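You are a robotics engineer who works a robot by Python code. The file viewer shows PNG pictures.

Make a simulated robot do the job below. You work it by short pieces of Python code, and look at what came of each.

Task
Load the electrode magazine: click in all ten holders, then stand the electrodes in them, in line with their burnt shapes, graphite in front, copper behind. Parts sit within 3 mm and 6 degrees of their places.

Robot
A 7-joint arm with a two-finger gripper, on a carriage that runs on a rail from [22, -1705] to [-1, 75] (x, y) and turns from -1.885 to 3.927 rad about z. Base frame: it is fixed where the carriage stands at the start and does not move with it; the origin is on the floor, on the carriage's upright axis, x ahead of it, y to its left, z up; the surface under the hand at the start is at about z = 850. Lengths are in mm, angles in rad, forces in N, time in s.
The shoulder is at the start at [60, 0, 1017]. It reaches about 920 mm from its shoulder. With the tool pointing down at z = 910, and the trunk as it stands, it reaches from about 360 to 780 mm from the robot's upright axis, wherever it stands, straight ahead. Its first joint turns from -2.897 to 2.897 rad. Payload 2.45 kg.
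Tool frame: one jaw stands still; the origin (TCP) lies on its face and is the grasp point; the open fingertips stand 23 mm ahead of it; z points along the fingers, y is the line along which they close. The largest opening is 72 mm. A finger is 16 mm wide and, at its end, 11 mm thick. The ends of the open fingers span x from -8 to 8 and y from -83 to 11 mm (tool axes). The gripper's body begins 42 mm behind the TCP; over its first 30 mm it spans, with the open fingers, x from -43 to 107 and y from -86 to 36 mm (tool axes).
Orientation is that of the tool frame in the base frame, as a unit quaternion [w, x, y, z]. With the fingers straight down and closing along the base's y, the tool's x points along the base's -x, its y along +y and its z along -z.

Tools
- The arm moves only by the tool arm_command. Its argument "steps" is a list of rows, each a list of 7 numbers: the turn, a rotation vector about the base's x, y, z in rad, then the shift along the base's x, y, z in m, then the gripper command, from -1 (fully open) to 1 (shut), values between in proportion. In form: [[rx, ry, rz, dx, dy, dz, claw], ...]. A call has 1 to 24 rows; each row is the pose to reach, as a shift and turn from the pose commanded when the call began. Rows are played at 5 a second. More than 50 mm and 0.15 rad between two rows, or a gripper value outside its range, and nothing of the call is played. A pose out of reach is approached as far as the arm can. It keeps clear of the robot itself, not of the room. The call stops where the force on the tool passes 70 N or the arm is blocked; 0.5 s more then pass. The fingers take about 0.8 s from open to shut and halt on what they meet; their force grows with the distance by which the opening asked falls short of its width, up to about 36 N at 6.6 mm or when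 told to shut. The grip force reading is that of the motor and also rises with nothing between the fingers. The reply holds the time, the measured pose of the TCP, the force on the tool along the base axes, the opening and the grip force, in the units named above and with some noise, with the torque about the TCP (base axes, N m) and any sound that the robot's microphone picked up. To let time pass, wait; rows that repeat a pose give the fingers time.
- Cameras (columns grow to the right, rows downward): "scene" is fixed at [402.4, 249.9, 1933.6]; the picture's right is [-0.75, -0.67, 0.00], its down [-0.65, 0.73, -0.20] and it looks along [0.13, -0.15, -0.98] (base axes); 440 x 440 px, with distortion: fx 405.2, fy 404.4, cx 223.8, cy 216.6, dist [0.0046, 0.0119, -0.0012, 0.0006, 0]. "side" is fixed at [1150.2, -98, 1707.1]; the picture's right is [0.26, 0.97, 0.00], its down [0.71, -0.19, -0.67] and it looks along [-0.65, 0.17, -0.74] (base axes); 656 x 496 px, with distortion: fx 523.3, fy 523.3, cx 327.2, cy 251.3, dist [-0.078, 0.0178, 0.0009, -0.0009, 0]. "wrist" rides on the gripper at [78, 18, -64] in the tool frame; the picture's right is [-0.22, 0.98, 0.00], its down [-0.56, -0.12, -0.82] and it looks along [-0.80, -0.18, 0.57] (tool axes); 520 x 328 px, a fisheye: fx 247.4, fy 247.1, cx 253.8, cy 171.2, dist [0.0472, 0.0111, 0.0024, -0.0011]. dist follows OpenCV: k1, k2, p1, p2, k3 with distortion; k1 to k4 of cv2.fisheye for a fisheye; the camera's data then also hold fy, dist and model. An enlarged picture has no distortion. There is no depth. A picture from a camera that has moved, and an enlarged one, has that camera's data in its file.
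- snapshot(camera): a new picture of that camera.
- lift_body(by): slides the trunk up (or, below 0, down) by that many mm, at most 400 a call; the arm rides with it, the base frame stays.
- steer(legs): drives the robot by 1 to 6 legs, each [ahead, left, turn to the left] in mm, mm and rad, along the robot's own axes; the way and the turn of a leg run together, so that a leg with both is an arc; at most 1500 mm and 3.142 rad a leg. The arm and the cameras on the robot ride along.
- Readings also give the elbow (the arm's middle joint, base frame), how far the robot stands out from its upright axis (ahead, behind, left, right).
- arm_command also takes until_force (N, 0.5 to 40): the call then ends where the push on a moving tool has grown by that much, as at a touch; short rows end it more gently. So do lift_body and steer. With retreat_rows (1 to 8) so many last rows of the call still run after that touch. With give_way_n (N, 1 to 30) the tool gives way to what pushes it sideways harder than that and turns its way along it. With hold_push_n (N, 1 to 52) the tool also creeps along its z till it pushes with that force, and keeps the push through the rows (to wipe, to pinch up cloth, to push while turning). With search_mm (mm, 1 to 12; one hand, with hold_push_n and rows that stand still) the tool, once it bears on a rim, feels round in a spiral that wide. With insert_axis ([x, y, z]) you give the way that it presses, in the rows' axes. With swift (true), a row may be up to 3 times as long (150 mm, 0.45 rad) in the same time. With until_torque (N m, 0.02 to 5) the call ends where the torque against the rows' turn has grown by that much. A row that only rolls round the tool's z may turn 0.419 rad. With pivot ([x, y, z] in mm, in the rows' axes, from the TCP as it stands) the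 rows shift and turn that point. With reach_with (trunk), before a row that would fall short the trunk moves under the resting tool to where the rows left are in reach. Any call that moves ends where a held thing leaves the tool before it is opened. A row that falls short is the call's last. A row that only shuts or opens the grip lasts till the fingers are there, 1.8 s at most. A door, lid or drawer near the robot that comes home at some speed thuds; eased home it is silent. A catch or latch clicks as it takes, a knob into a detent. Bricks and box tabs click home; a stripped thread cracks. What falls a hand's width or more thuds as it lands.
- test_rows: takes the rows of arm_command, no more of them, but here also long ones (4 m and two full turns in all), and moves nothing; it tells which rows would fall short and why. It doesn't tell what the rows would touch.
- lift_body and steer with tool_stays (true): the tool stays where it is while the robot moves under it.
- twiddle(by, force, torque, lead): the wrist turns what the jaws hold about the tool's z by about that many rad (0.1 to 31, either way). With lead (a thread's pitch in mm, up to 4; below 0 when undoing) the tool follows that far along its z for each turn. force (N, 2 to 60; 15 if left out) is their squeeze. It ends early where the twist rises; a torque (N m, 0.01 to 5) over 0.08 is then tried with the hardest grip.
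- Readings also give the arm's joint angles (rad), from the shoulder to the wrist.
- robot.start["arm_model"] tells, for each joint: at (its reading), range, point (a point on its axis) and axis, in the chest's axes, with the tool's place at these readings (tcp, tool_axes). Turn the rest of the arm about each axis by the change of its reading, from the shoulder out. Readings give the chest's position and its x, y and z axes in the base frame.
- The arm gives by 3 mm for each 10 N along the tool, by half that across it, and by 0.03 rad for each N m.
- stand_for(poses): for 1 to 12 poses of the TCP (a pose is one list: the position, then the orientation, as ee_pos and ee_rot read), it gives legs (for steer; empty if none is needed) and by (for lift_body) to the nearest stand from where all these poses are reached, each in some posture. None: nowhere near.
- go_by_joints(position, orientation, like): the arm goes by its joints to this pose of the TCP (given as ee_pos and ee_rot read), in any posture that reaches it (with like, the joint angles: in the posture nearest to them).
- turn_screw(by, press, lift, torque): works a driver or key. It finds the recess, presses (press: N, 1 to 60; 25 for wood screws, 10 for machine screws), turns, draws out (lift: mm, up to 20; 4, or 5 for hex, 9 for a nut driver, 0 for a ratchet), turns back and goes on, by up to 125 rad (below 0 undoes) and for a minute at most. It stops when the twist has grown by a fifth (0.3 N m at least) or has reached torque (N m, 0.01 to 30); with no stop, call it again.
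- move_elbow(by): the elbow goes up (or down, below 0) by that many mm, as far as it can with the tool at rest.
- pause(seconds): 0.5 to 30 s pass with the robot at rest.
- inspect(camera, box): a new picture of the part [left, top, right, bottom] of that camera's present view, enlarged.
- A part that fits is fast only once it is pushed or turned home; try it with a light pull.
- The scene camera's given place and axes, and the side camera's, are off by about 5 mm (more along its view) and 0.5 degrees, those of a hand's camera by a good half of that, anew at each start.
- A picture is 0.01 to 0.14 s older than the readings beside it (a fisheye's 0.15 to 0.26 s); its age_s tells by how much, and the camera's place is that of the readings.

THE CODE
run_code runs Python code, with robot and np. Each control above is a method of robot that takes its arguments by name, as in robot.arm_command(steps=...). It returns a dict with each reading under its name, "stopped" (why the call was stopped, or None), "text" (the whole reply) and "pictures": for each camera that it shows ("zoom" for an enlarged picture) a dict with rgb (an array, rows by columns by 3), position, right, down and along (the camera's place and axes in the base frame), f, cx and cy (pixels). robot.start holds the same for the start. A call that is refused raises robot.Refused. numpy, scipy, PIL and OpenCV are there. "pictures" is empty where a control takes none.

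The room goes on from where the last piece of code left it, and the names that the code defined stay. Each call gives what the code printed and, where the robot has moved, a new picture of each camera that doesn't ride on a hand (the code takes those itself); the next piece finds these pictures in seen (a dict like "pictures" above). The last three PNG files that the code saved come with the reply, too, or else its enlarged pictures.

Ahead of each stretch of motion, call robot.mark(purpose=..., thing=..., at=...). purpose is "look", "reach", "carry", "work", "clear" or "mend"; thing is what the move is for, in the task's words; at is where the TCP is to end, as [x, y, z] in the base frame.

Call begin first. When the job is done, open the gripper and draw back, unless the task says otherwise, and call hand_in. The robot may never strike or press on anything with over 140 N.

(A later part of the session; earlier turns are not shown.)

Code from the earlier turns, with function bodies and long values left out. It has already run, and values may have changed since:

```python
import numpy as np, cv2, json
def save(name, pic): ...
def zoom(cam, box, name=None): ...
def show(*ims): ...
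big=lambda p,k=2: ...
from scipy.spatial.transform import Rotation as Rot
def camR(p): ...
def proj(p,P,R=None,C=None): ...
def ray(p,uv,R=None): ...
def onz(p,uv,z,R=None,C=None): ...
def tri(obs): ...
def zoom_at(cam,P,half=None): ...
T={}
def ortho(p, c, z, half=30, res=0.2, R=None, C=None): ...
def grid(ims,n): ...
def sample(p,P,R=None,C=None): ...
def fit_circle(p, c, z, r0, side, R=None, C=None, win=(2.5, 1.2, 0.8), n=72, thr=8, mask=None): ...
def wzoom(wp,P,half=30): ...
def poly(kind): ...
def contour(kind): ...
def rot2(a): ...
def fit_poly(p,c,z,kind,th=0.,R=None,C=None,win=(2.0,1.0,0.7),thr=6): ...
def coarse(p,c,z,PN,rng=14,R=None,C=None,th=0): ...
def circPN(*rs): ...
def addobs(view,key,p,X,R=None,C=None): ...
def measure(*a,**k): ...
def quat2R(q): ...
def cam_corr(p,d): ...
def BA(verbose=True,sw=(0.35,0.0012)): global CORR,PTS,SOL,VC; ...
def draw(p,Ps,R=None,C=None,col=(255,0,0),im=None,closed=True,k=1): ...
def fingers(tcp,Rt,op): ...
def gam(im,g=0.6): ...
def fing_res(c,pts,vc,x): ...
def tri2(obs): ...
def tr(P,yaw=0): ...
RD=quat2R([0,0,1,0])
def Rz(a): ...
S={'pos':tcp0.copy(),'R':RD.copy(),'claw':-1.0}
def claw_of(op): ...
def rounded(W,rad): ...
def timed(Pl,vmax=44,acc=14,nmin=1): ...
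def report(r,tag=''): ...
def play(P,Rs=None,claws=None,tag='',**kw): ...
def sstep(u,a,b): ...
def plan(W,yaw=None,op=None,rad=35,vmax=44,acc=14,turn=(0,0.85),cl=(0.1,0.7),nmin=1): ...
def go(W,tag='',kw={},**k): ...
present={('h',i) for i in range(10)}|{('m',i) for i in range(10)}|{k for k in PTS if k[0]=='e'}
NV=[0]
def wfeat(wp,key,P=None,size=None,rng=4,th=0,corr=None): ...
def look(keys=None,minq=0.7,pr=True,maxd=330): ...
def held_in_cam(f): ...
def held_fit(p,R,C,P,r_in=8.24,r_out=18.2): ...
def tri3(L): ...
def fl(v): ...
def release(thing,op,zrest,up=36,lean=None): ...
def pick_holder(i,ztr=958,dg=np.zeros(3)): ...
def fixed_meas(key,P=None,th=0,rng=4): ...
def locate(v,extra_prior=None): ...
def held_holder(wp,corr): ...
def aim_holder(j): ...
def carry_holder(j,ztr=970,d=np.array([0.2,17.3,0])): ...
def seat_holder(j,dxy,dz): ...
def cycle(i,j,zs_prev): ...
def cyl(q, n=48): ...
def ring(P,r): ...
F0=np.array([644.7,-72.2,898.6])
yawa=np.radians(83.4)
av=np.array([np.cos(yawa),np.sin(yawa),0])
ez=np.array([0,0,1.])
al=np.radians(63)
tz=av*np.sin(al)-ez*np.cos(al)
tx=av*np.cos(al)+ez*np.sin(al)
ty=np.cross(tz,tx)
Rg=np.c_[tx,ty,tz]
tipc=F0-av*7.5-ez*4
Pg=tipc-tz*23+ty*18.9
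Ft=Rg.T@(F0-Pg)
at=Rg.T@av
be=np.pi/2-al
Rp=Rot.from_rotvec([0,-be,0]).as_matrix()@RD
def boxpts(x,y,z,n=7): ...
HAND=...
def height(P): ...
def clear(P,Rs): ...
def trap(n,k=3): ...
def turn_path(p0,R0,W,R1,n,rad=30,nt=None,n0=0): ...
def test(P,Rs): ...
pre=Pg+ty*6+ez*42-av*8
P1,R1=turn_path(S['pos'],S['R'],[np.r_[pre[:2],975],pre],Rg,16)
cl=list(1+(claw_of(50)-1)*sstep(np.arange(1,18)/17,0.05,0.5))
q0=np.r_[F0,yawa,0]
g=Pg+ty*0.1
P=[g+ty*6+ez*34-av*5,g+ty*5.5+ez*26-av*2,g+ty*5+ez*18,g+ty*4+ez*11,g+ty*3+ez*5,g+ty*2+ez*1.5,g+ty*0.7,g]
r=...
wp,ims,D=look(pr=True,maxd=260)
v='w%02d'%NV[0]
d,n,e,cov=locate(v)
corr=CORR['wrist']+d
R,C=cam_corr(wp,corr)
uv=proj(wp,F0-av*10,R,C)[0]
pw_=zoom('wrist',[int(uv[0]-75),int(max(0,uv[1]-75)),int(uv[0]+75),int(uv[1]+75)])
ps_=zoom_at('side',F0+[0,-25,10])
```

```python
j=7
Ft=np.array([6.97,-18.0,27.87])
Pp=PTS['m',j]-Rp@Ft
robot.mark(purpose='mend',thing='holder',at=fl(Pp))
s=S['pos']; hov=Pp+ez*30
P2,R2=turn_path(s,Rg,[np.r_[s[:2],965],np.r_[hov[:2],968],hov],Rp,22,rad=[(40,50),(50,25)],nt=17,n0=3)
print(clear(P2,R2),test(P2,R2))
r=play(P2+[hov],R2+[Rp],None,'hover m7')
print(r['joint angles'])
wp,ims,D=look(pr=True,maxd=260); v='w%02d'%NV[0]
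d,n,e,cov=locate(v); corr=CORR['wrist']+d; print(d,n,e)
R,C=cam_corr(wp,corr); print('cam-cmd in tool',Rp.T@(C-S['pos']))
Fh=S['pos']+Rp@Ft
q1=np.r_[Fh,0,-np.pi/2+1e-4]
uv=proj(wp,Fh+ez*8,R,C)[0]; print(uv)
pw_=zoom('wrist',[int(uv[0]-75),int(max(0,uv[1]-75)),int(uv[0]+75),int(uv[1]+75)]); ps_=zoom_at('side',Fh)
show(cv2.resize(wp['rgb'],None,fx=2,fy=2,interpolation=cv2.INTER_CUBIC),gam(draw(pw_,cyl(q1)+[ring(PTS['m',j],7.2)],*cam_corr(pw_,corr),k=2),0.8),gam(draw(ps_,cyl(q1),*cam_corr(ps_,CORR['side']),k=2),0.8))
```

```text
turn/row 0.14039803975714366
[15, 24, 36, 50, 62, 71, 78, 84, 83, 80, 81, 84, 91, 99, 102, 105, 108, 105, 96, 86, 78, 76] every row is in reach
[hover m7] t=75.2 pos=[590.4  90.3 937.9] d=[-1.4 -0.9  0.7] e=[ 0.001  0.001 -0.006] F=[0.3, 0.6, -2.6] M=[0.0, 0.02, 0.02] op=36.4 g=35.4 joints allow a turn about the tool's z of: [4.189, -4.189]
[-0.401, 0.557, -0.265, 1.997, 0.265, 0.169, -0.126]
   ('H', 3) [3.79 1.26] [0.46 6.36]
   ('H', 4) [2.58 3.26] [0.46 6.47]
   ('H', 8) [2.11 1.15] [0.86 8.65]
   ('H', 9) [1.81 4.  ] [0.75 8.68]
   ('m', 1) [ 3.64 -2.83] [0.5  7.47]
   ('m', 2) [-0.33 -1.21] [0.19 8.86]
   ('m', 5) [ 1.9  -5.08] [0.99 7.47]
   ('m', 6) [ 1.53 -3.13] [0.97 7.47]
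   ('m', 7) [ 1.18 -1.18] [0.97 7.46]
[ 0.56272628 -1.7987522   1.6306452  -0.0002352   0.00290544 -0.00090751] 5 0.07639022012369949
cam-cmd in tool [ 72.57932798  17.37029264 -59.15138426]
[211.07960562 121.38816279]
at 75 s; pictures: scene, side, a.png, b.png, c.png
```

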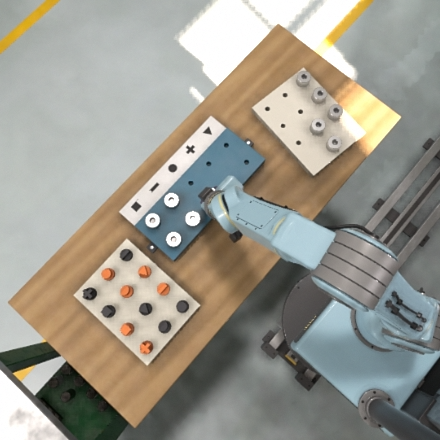

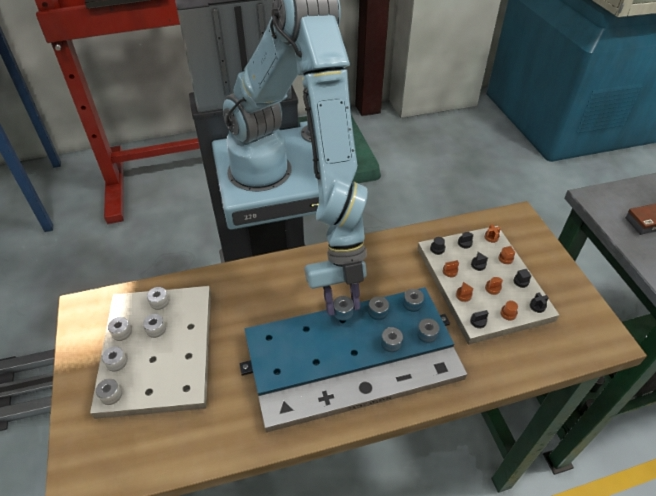

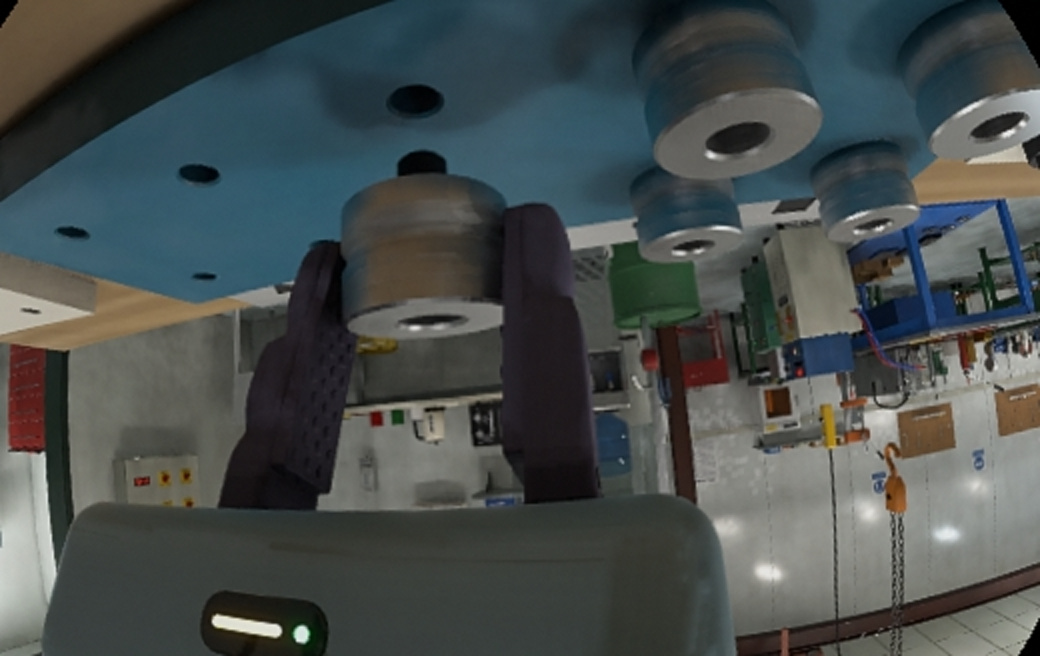

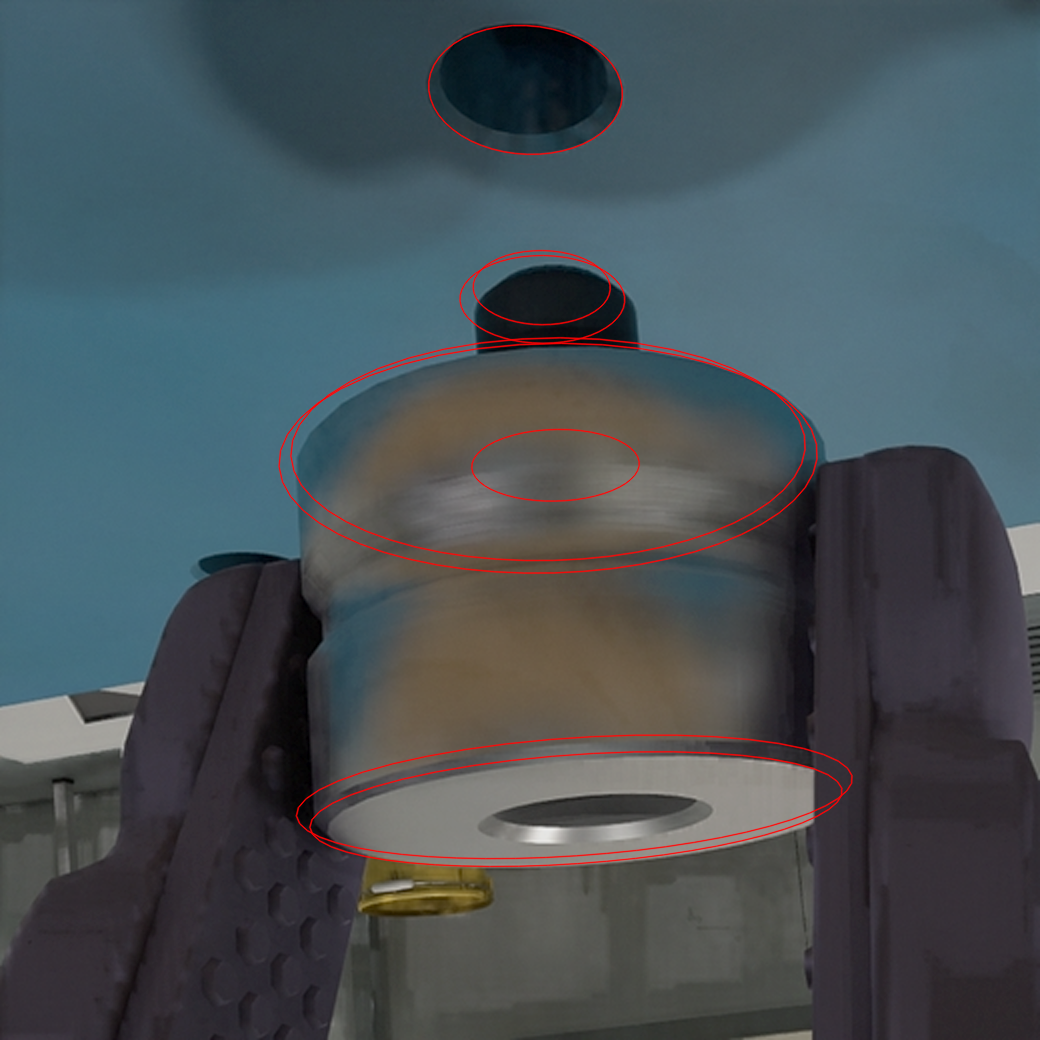

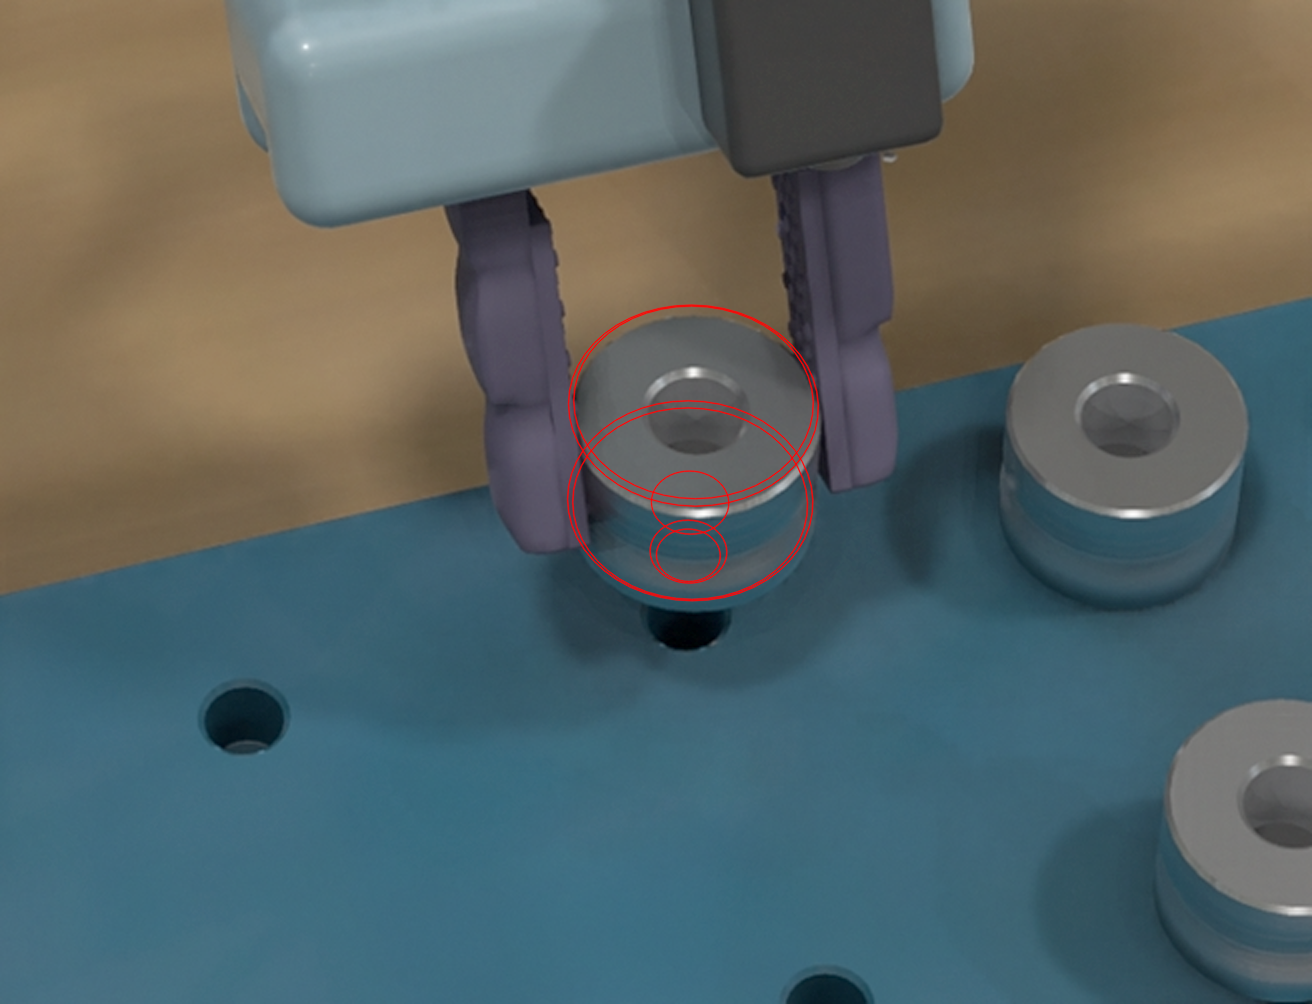

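```python
Rw,Cw=cam_corr(pw_,corr); Rs_,Cs_=cam_corr(ps_,CORR['side'])
Ht=Fh+ez*26.1+[2,0.5,0]
a2,b2=held_fit(ps_,Rs_,Cs_,Ht); print(a2,b2)
dw=ray(pw_,(np.array([595.5,812])+.5)/2-.5,Rw)[0]
X=tri3([(Cw,Cw+dw*100),(Cs_,b2[0])]); print('top',X,[np.linalg.norm(np.cross(X-Cw,dw))],PTS['m',7])
# reference: a seated neighbour in the same side picture
a3,b3=held_fit(ps_,Rs_,Cs_,PTS['H',8]); print(a3[0]-PTS['H',8],b3[0]-PTS['H',8])
q2=np.r_[X-ez*26.1,0,-np.pi/2+1e-4]
show(gam(draw(pw_,cyl(q2)+[ring(PTS['m',j],7.2)],Rw,Cw,k=2),0.8),gam(draw(ps_,cyl(q2)+[ring(PTS['m',j],7.2)],Rs_,Cs_,k=3)[400:1050,750:1350],0.8))
```

```text
(array([600.13789902,  73.05416943, 935.33851896]), np.float64(8.18596869421448), np.float64(0.9027777777777778)) (array([600.28958856,  72.97414289, 935.33851896]), np.float64(18.18482115526854), np.float64(0.7638888888888888))
top [599.90727048  73.2943975  934.70977567] [np.float64(0.19061391837278582)] [598.27861218  73.16872808 879.23851896]
[-0.19471094 -0.13427137  0.        ] [-0.20525849 -0.20030378  0.        ]
at 75 s; pictures: a.png, b.png
```

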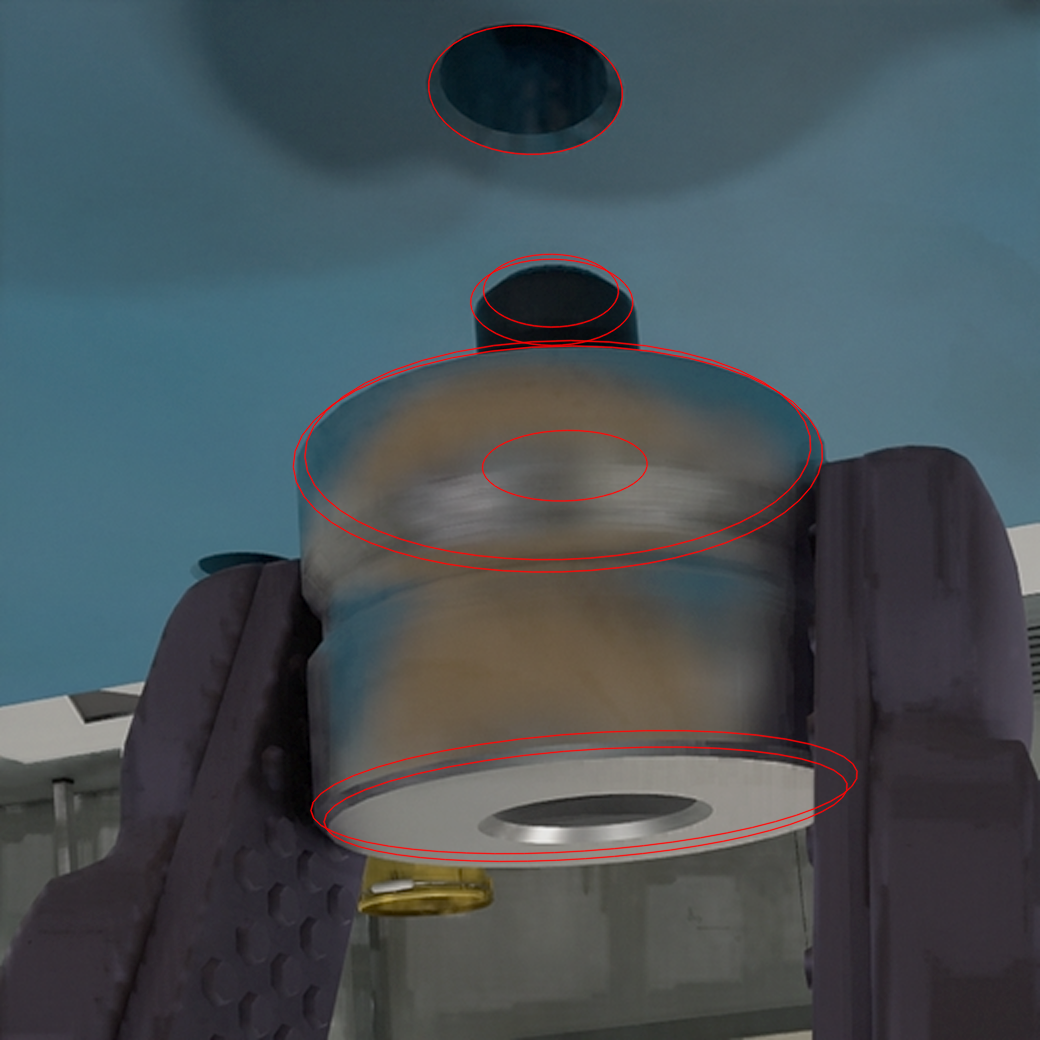

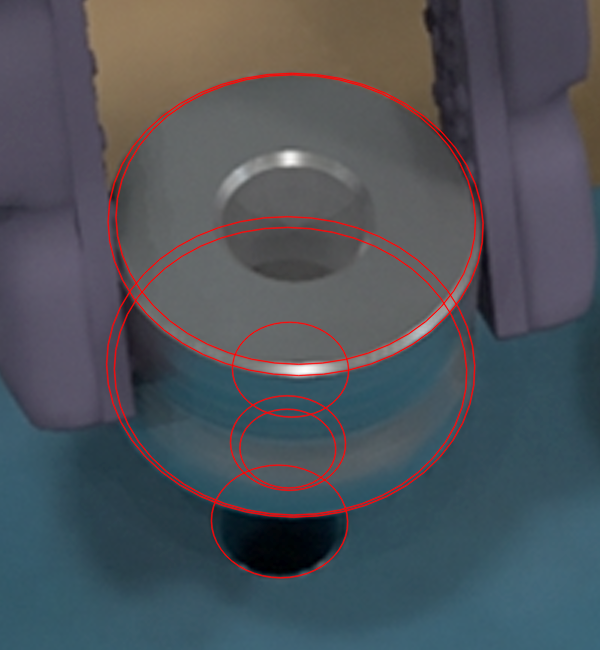

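```python
s=S['pos'].copy(); t=s[:2]+[-2.1,-0.5]; zs=s[2]-29.8
zz=np.linspace(s[2],zs+7,7)[1:]
r=play([np.r_[t,z] for z in zz],tag='enter',until_force=14)
if not r['stopped']:
    robot.mark(purpose='work',thing='holder',at=fl([*t,zs]))
    r=play([np.r_[t+[max(0,-z+2)*0.07,0],zs+z] for z in (2.5,-2,-6,-9,-10.5,-10.5,-5,0,2.2,2.2,2.2)],tag='press+pull')
wp=robot.snapshot(camera='wrist')['pictures']['wrist']
ps_=zoom_at('side',PTS['H',7]); Rs_,Cs_=cam_corr(ps_,CORR['side'])
a3,b3=held_fit(ps_,Rs_,Cs_,PTS['H',7]); print(a3[0]-PTS['H',7],b3[0]-PTS['H',7])
show(cv2.resize(wp['rgb'],None,fx=2,fy=2,interpolation=cv2.INTER_CUBIC),ps_)
```

```text
[enter] t=76.9 pos=[590.   91.  915.6] d=[0.3 0.3 1.2] e=[ 0.    -0.003 -0.002] F=[1.9, 1.7, 1.4] M=[0.05, -0.11, 0.04] op=36.4 g=35.1 joints allow a turn about the tool's z of: [4.363, -4.363]
[press+pull] t=79.2 pos=[589.1  90.7 908.4] d=[-0.6  0.  -1.2] e=[ 0.005 -0.001 -0.003] F=[3.7, 0.9, -7.8] M=[0.09, -0.14, 0.06] op=36.4 g=35.1 mean force: [2.86, 1.08, -6.61] | joints allow a turn about the tool's z of: [4.363, -4.363] | heard: snap
[ 0.03470155 -0.1289261   0.        ] [ 0.22475389 -0.2227555   0.        ]
at 79 s; pictures: scene, side, a.png, b.png
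```

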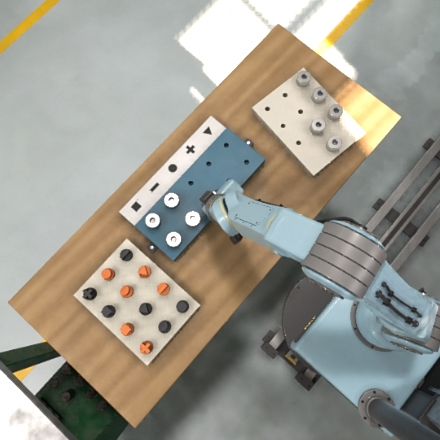

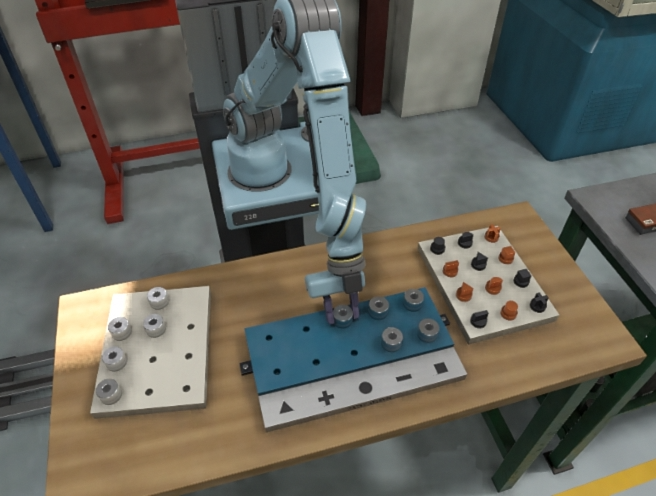

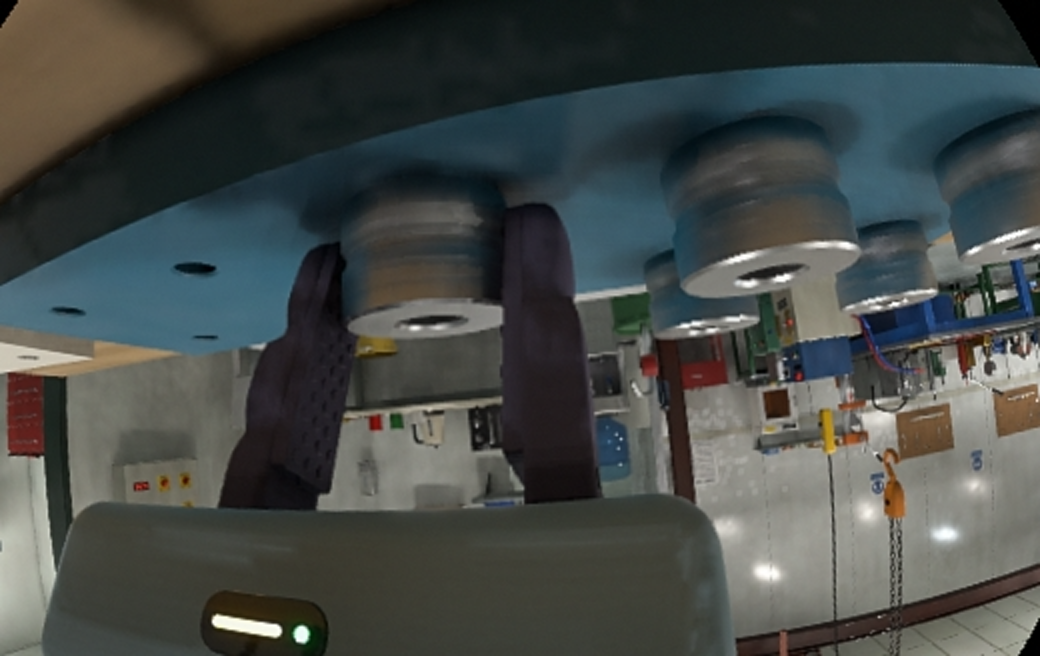

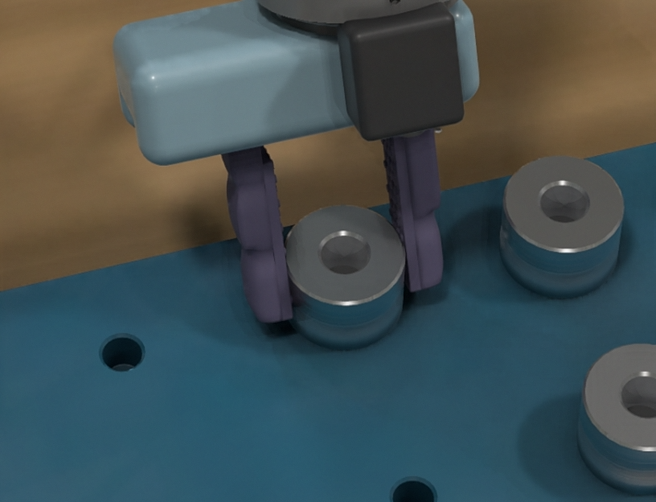

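```python
present.discard(('m',7)); present.add(('H',7))
def pick_holder(i,ztr=958,dg=np.zeros(3)):
    h=PTS['h',i]; g=np.array([h[0]-0.4,h[1]+18.2,899.2])+dg; s=S['pos']
    robot.mark(purpose='reach',thing='holder',at=fl(g))
    P,Rs,cl=plan([[s[0],s[1],ztr],[g[0],g[1]+4,ztr],g+[0,3.5,12],g+[0,2.2,2],g],yaw=0,turn=(0.1,0.65),rad=[(14,30),(60,32),5,2],op=46,vmax=47,acc=15)
    P+=[g,g]; Rs+=[Rs[-1]]*2; cl+=[cl[-1],1]
    assert len(P)<=24,len(P)
    r=play(P,Rs,cl,'grip h%d'%i); present.discard(('h',i)); return r
def carry_holder(j,ztr=966,d=np.array([0.2,17.3,0])):
    m=PTS['m',j]; t=np.array([m[0],m[1],942])+d; s=S['pos']
    S['zgrip']=s[2]
    robot.mark(purpose='carry',thing='holder',at=fl([t[0],t[1],912]))
    P,Rs,cl=plan([[s[0],s[1],ztr],[t[0],t[1],ztr],t+[0,0,1]],rad=[(42,45),(55,18)],vmax=38,acc=11)
    return play(P+[t],Rs+Rs[-1:],cl+cl[-1:],'hover m%d'%j)
zs,r=cycle(7,2,zs+0.5); print(zs)
wp=robot.snapshot(camera='wrist')['pictures']['wrist']
show(cv2.resize(wp['rgb'],None,fx=2,fy=2,interpolation=cv2.INTER_CUBIC))
```

```text
[release] t=81.0 pos=[588.9  93.2 945.5] d=[-0.8 -1.   1.6] e=[ 0.004 -0.001 -0.001] F=[0.1, -0.5, 0.5] M=[-0.02, 0.0, -0.01] op=46.3 g=0.0 joints allow a turn about the tool's z of: [4.189, -4.189]
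[grip h7] t=84.5 pos=[ 522.6 -261.1  898.4] d=[ 0.8 -0.9 -1.1] e=[ 0.004 -0.004 -0.002] F=[-0.3, 3.1, 1.0] M=[0.02, -0.01, -0.02] op=37.2 g=35.2 mean force: [0.2, 3.79, 1.78] | joints allow a turn about the tool's z of: [5.76, -2.793]
[hover m2] t=88.1 pos=[671.8  89.8 942.3] d=[-0.6 -1.6  0.3] e=[ 0.004 -0.002 -0.002] F=[-0.3, 0.3, -2.1] M=[0.05, -0.03, 0.01] op=37.2 g=36.0 joints allow a turn about the tool's z of: [4.712, -3.142]
   scale y/radius 1.0168 1.014 q 0.96
   n 5 res 0.19298899919693074 cam-cmd [-73.04  15.06  61.1 ] holder-cmd [  0.02 -19.79   0.64] down [ 0.0024  0.0033 -1.    ] corr [-0.01  2.46]
[enter] t=89.7 pos=[671.8  90.7 916.9] d=[-0.2 -3.2  2.2] e=[-0.002 -0.004 -0.002] F=[-0.5, -1.4, 1.9] M=[-0.06, 0.02, 0.0] op=37.2 g=36.2 joints allow a turn about the tool's z of: [4.712, -3.142]
[press+pull] t=92.0 pos=[672.5  92.4 907.3] d=[ 0.5 -1.5 -2.8] e=[-0.002 -0.006  0.   ] F=[4.1, -3.0, -8.6] M=[0.08, -0.17, 0.07] op=37.2 g=35.8 mean force: [4.77, -2.79, -6.93] | joints allow a turn about the tool's z of: [4.712, -3.142] | heard: snap
907.65
at 92 s; pictures: scene, side, a.png
```

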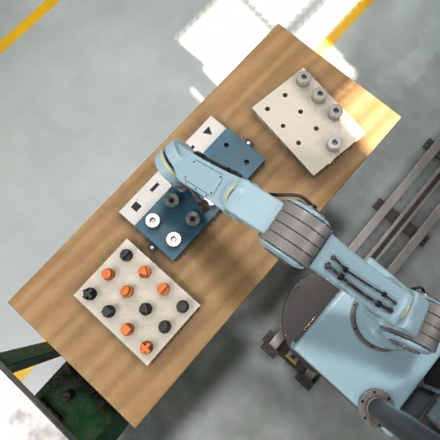

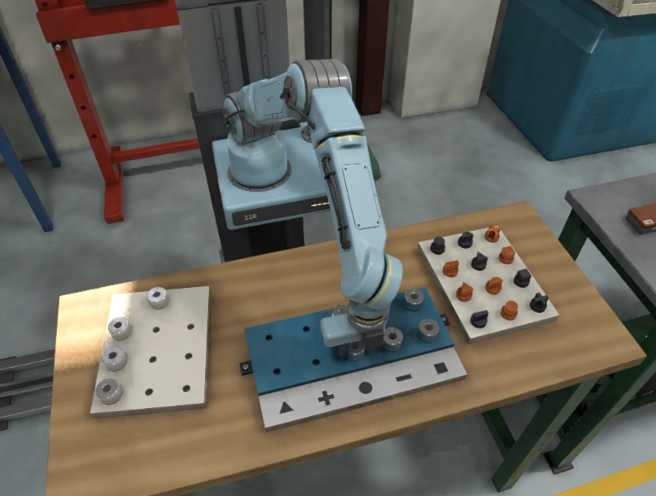

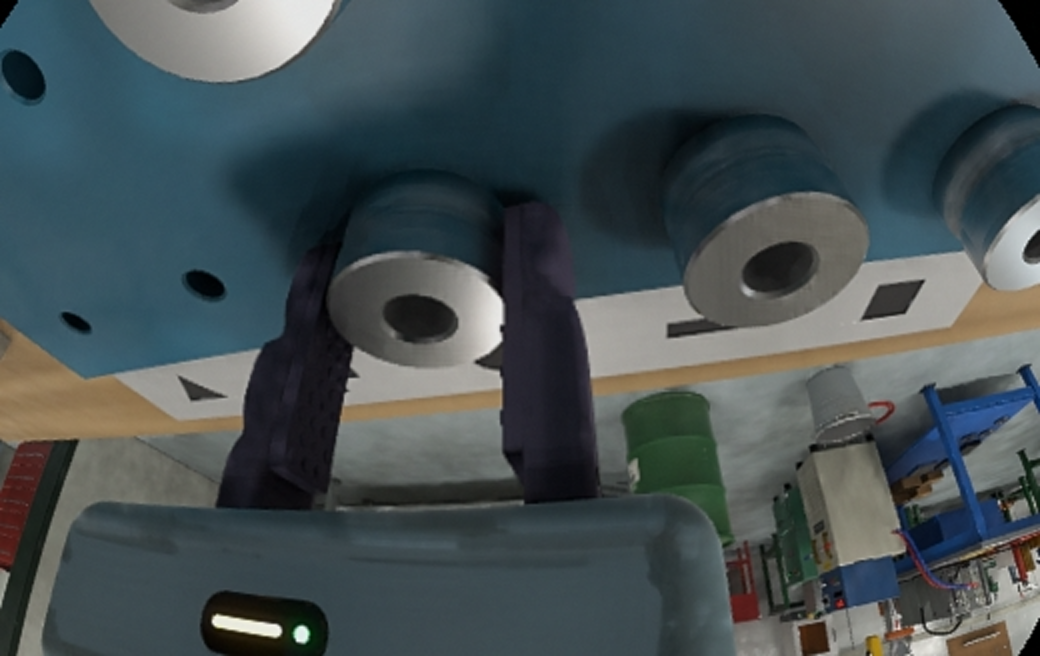

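```python
S['pos'][1]-=1.7
for i,j in((9,6),(0,1)):
    zs,r=cycle(i,j,zs); print(zs)
    if zs is None: break
wp=robot.snapshot(camera='wrist')['pictures']['wrist']
show(cv2.resize(wp['rgb'],None,fx=2,fy=2,interpolation=cv2.INTER_CUBIC))
```

```text
[release] t=93.9 pos=[671.3  96.  942.9] d=[-0.7  0.3 -0.8] e=[-0.002 -0.006  0.   ] F=[-0.2, 0.4, 0.0] M=[-0.01, -0.02, 0.0] op=46.1 g=0.0 joints allow a turn about the tool's z of: [4.712, -3.142]
[grip h9] t=97.6 pos=[ 454.6 -250.9  900. ] d=[-1.6 -0.1  0.5] e=[-0.002 -0.006  0.   ] F=[-0.2, -0.6, 0.3] M=[0.01, 0.01, 0.02] op=37.0 g=35.9 mean force: [0.15, 0.44, 0.17] | joints allow a turn about the tool's z of: [5.934, -2.967]
[hover m6] t=100.8 pos=[597.6  17.6 943.9] d=[-1.6 -0.6  1.9] e=[ 0.    -0.006  0.   ] F=[0.2, -0.6, -2.7] M=[0.02, -0.01, 0.0] op=37.0 g=35.7 joints allow a turn about the tool's z of: [5.236, -3.316]
   scale y/radius 1.0273 1.0274 q 0.94
   n 7 res 0.20703988651455918 cam-cmd [-73.03  17.68  60.98] holder-cmd [  1.71 -17.4    0.09] down [ 0.0044 -0.0007 -1.    ] corr [-1.78  0.23]
[enter] t=102.5 pos=[597.1  19.1 916.3] d=[0.1 0.7 1.6] e=[-0.002 -0.012  0.002] F=[3.1, -0.6, 1.4] M=[-0.03, -0.11, 0.07] op=37.0 g=35.8 joints allow a turn about the tool's z of: [5.236, -3.316]
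[press+pull] t=104.8 pos=[596.8  18.9 907.7] d=[-0.2  0.5 -2.3] e=[-0.    -0.012  0.002] F=[5.7, -0.8, -7.5] M=[0.07, -0.17, 0.1] op=37.0 g=36.6 mean force: [5.32, -0.95, -7.87] | joints allow a turn about the tool's z of: [5.236, -3.316] | heard: snap
907.65
[release] t=106.6 pos=[596.2  22.  944.2] d=[-0.8  0.1  0.6] e=[ 0.002  0.    -0.002] F=[0.7, -1.2, -0.6] M=[0.02, 0.0, -0.03] op=45.9 g=0.1 joints allow a turn about the tool's z of: [5.236, -3.316]
[grip h0] t=110.3 pos=[ 643.6 -343.6  901.5] d=[0.3 1.2 2. ] e=[ 0.002  0.    -0.002] F=[0.4, 0.0, 0.4] M=[-0.02, -0.04, -0.03] op=37.2 g=36.0 mean force: [0.23, -0.2, 0.19] | joints allow a turn about the tool's z of: [5.236, -2.269]
[hover m1] t=113.8 pos=[672.7  18.7 941.9] d=[-0.7 -0.5 -0.1] e=[ 0.004 -0.    -0.002] F=[-0.6, 0.8, -1.0] M=[0.01, -0.03, 0.02] op=37.2 g=35.8 joints allow a turn about the tool's z of: [4.887, -3.142]
   scale y/radius 1.0262 1.0245 q 0.93
   n 4 res 0.15961773643481464 cam-cmd [-72.05  15.94  59.23] holder-cmd [  0.38 -18.94  -1.99] down [ 0.0005  0.0039 -1.    ] corr [-0.3   1.58]
[enter] t=115.5 pos=[674.1  19.8 915. ] d=[ 1.4 -1.   0.4] e=[-0.004 -0.004 -0.002] F=[1.6, -1.9, 0.6] M=[-0.09, -0.06, -0.01] op=37.2 g=35.7 joints allow a turn about the tool's z of: [4.887, -3.142]
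[press+pull] t=117.8 pos=[672.   19.7 908.3] d=[-0.7 -1.1 -1.8] e=[-0.004 -0.002 -0.002] F=[3.3, -4.5, -7.1] M=[-0.07, -0.11, 0.1] op=37.2 g=36.2 mean force: [2.74, -4.81, -6.49] | joints allow a turn about the tool's z of: [4.887, -3.142] | heard: snap
907.65
at 118 s; pictures: scene, side, a.png
```

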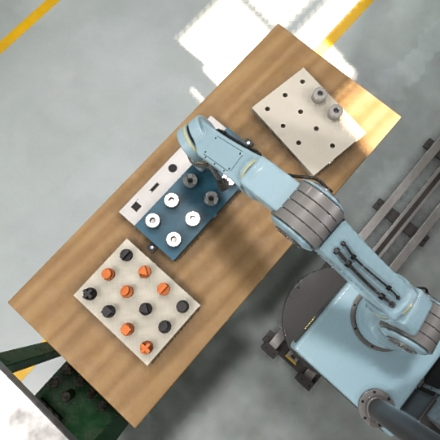

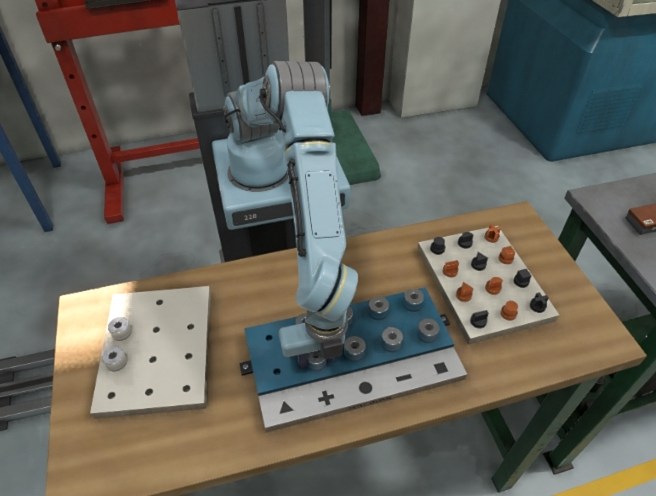

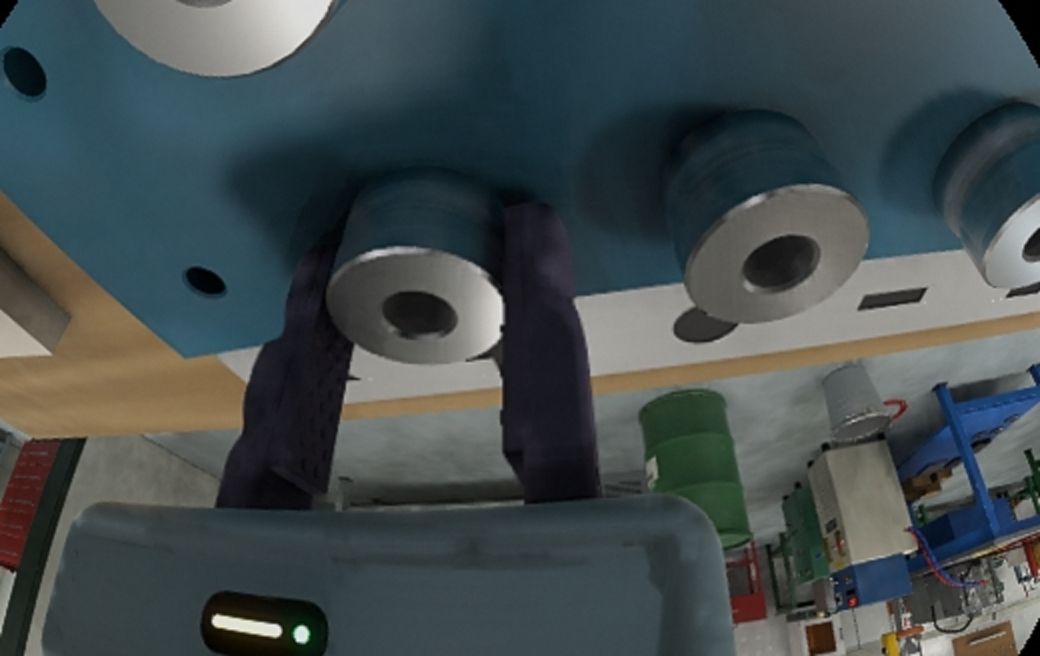

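```python
def cycle(i,j,zs_prev):
    release('holder',46,zs_prev)
    r=pick_holder(i,dg=np.array([-0.2,0,0.1]))
    assert not r['stopped'] and 35<r['opening']<39
    r=carry_holder(j,d=np.array([-0.3,17.8,0]))
    assert not r['stopped'] and 35<r['opening']<39
    dxy,dz,wp=aim_holder(j)
    assert np.abs(dxy).max()<4
    return seat_holder(j,dxy*0.85,dz)
for i,j in((6,5),(3,0)):
    zs,r=cycle(i,j,zs); print(zs)
    if zs is None: break
wp=robot.snapshot(camera='wrist')['pictures']['wrist']
show(cv2.resize(wp['rgb'],None,fx=2,fy=2,interpolation=cv2.INTER_CUBIC))
```

```text
[release] t=119.6 pos=[673.4  25.6 943.4] d=[ 0.7  1.3 -0.2] e=[0. 0. 0.] F=[-0.4, -0.3, -0.3] M=[-0.02, 0.0, -0.03] op=45.9 g=0.0 joints allow a turn about the tool's z of: [4.887, -3.142]
[grip h6] t=123.3 pos=[ 510.5 -325.7  901.2] d=[-2.   0.1  1.9] e=[ 0.002  0.    -0.   ] F=[0.8, 0.7, -0.3] M=[0.01, -0.02, 0.0] op=37.1 g=35.4 mean force: [-0.44, 1.42, 0.47] | joints allow a turn about the tool's z of: [5.76, -2.618]
[hover m5] t=126.4 pos=[599.4 -53.1 941.7] d=[-0.6  0.4 -0.3] e=[0.002 0.    0.002] F=[0.1, -0.5, -1.6] M=[0.02, -0.03, 0.0] op=37.1 g=35.5 joints allow a turn about the tool's z of: [5.236, -3.142]
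   scale y/radius 1.047 1.0439 q 0.99
   n 6 res 0.21586323831192425 cam-cmd [-72.28  17.6   59.16] holder-cmd [  1.54 -17.26  -3.07] down [ 0.0013  0.0002 -1.    ] corr [-1.29 -0.54]
[enter] t=128.0 pos=[599.3 -52.  916.3] d=[0.4 1.9 1.8] e=[0. 0. 0.] F=[1.1, -0.1, 0.2] M=[-0.06, -0.05, 0.01] op=37.1 g=36.0 joints allow a turn about the tool's z of: [5.236, -3.142]
[press+pull] t=130.3 pos=[597.7 -53.6 909.2] d=[-1.2  0.3 -0.6] e=[-0.    -0.004  0.004] F=[3.2, 0.8, -3.8] M=[0.0, -0.19, 0.03] op=36.6 g=35.7 mean force: [2.63, 1.23, -4.85] | joints allow a turn about the tool's z of: [5.236, -3.142] | heard: snap
907.45
[release] t=132.1 pos=[598.6 -49.4 943.6] d=[-0.3  1.   0.1] e=[ 0.    -0.004 -0.004] F=[0.0, -0.3, -0.3] M=[0.02, -0.01, -0.02] op=46.1 g=0.1 joints allow a turn about the tool's z of: [5.236, -3.142]
[grip h3] t=135.4 pos=[ 577.6 -334.2  901.4] d=[-0.5  1.1  2.1] e=[ 0.    -0.004 -0.004] F=[0.3, -0.6, 1.2] M=[0.02, -0.01, 0.0] op=37.2 g=36.1 mean force: [-0.03, -0.25, 0.36] | joints allow a turn about the tool's z of: [5.411, -2.443]
[hover m0] t=138.5 pos=[674.4 -52.  944.5] d=[0.2 0.4 2.5] e=[-0.    -0.004  0.004] F=[-0.8, -0.1, -2.0] M=[0.04, 0.0, 0.0] op=37.2 g=36.0 joints allow a turn about the tool's z of: [5.061, -2.967]
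   scale y/radius 1.0342 1.0339 q 0.97
   n 3 res 0.054944656831372646 cam-cmd [-72.4   16.28  59.6 ] holder-cmd [  1.36 -18.43  -1.91] down [ 0.0027  0.0019 -1.    ] corr [-1.17  0.55]
[enter] t=140.1 pos=[672.7 -51.2 917.5] d=[-0.5  0.8  3. ] e=[-0.002 -0.006  0.004] F=[-0.6, 0.4, 3.3] M=[-0.07, 0.04, -0.05] op=37.2 g=35.9 joints allow a turn about the tool's z of: [5.061, -2.967]
[press+pull] t=142.4 pos=[673.8 -51.3 909.6] d=[ 0.6  0.7 -0.2] e=[-0.    -0.006  0.004] F=[1.4, -2.1, -4.5] M=[-0.03, -0.09, 0.05] op=37.2 g=35.4 mean force: [2.3, -1.78, -4.35] | joints allow a turn about the tool's z of: [5.061, -2.967] | heard: snap
907.45
at 142 s; pictures: scene, side, a.png
```

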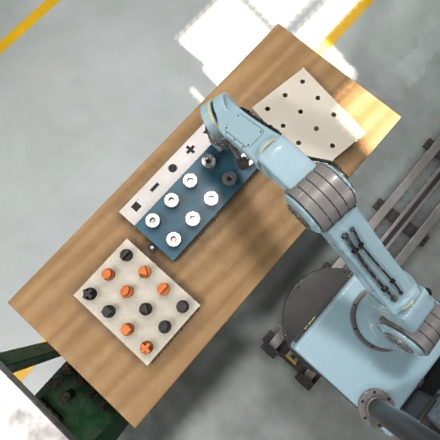

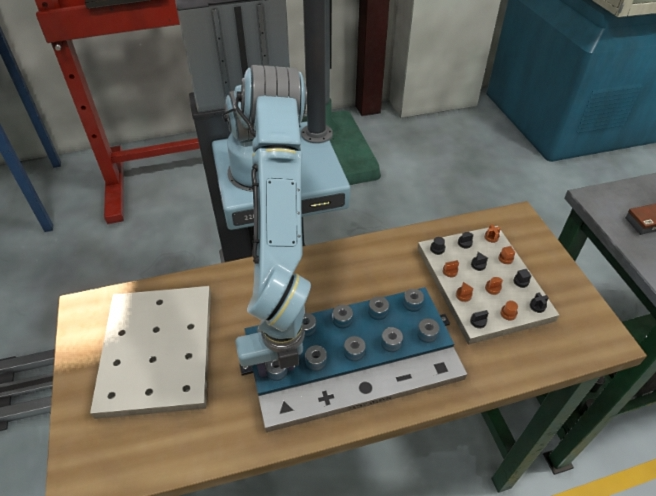

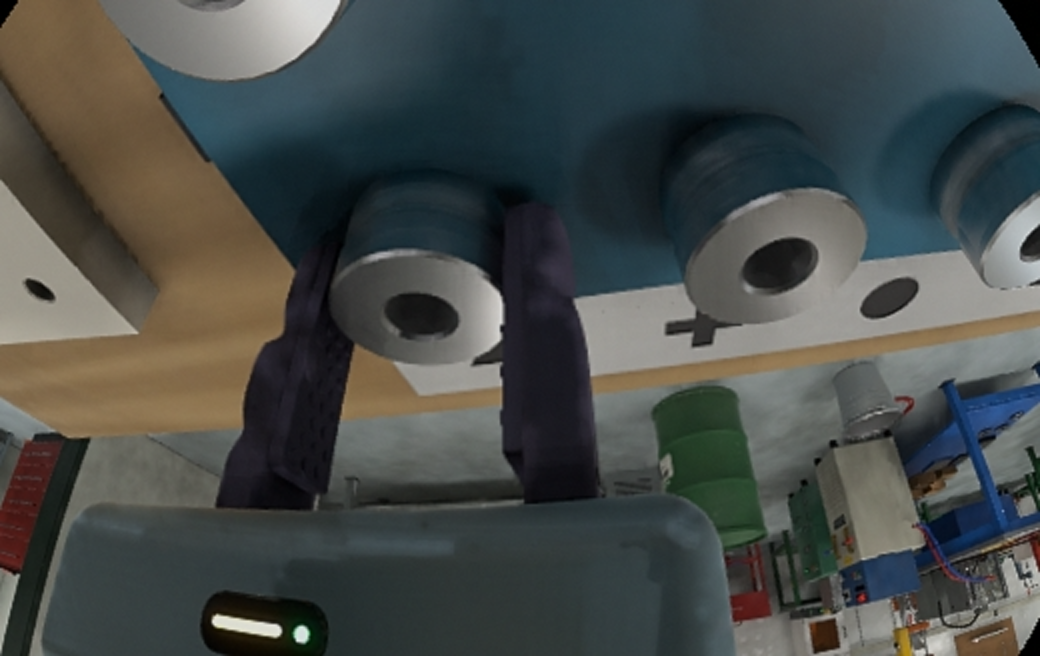

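```python
a=zoom('side',[195,95,375,250]); b=zoom('scene',[255,225,440,410])
print(a['f'],b['f'])
# electrode collar
for i in (0,3,6,9):
    L=[]
    for cam in('scene','side'):
        p=T[cam,'e',i]; R,C=cam_corr(p,CORR[cam]); L.append((p,R,C))
    P=PTS['e',i]
    if i==6: 
        ims=[gam(draw(p,[ring(np.r_[P[:2],z],16) for z in (871.5,879.5)]+[np.c_[poly('bar')@rot2(0.014).T+P[:2],np.full(4,z)] for z in(879.5,P[2])],R,C,k=3),0.8) for p,R,C in L]
        uv=proj(L[1][0],P-[0,0,14],*L[1][1:])[0]*3
        im=ims[1][int(uv[1])-250:int(uv[1])+250,int(uv[0])-250:int(uv[0])+250]
show(a,cv2.resize(b['rgb'],None,fx=2,fy=2),im)
print(PTS['e',6],PTS['H',0],PTS['h',0])
```

```text
1672.0 961.5
[531.64679667 327.5845923  899.16190252] [674.48636071 -70.23230607 905.38827934] [ 644.13867483 -362.9540771   897.29087532]
at 142 s; pictures: a.png, b.png, c.png
```

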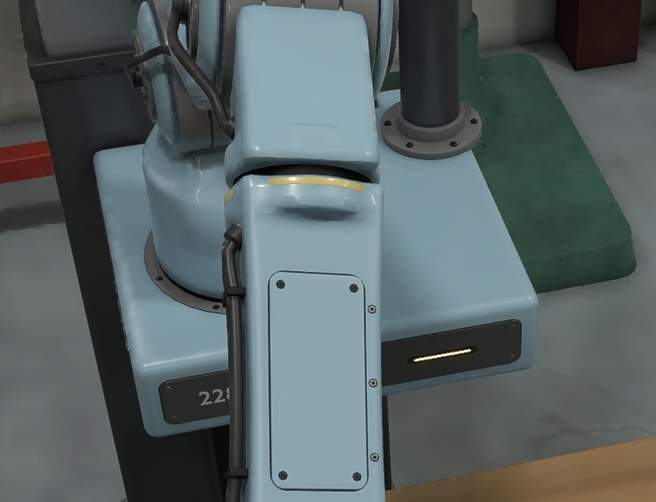

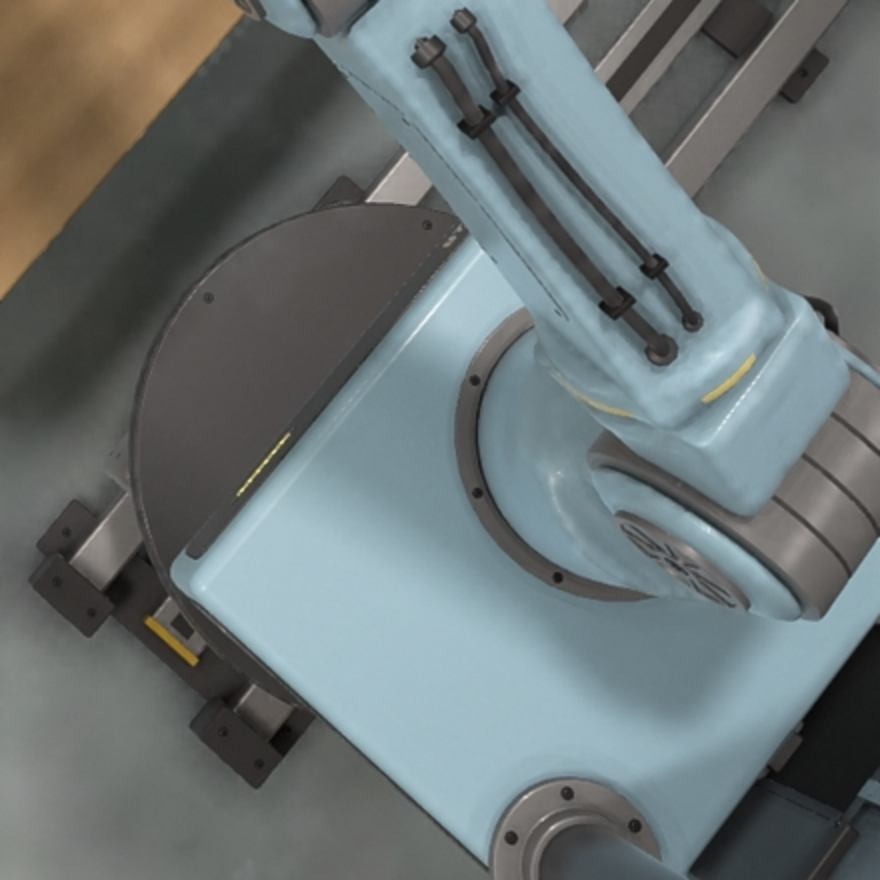

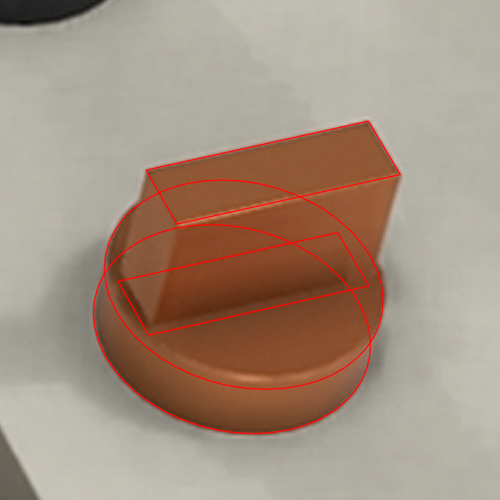

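```python
s=S['pos'].copy(); s[2]=zs+0.8; c=claw_of(44); y=S['R'][:,1]
robot.mark(purpose='clear',thing='holder',at=fl(s+[0,3,72]))
r=play([s,s,s+y*2.2+[0,0,1],s+y*3+[0,0,4]],None,[1,c,c,c],'release')
r=robot.lift_body(by=68); S['pos']=S['pos']+[0,0,68]; report(r,'lift')
assert not r['stopped']
robot.mark(purpose='reach',thing='electrode',at=fl(PTS['e',3]+[-3.7,6.3,7]))
hd=0.535
r=robot.steer(legs=[[-1,75,0],[0,0,hd]])
print(r['text'])
wp=robot.snapshot(camera='wrist')['pictures']['wrist']; print(wp['position'])
show(cv2.resize(wp['rgb'],None,fx=2,fy=2,interpolation=cv2.INTER_CUBIC))
```

```text
[release] t=143.9 pos=[672.8 -49.8 912.1] d=[-0.4 -0.8 -0.1] e=[-0.    -0.006  0.004] F=[0.7, -0.2, 0.6] M=[0.02, 0.01, 0.0] op=44.2 g=0.0 joints allow a turn about the tool's z of: [5.061, -2.967]
[lift] t=145.3 pos=[671.5 -48.9 979.9] d=[-1.7  0.1 -0.4] e=[-0.    -0.006  0.004] F=[1.1, 0.2, -0.5] M=[0.0, 0.01, 0.01] op=44.2 g=0.0 
time: 147.7
ee_pos: [602.4, 375.4, 980.3]
ee_rot: [0.003, -0.267, 0.964, 0.0]
ft_force: [0.5, 0.8, -0.6]
ft_torque: [-0.02, 0.01, -0.04]
opening: 44.2
gripper_force: 0.1
joint angles: [-0.049, 0.86, -0.227, 1.36, -0.089, 1.1, -0.525]
elbow: [330.8, 276.4, 1320.6]
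trunk travel left (down, up): [-568.0, 22.0]
robot x, y, heading: [-1.1, 70.9, 0.536]
stands out: [732.0, 1102.0, 245.0, 1780.0]
chest position: [-1.0, 71.2, 1084.8]
chest axes: [[0.8586, 0.5126, 0.0001], [-0.5126, 0.8586, -0.0003], [-0.0002, 0.0002, 1.0]]
[ 524.4  348.3 1044.3]
at 148 s; pictures: scene, side, a.png
```

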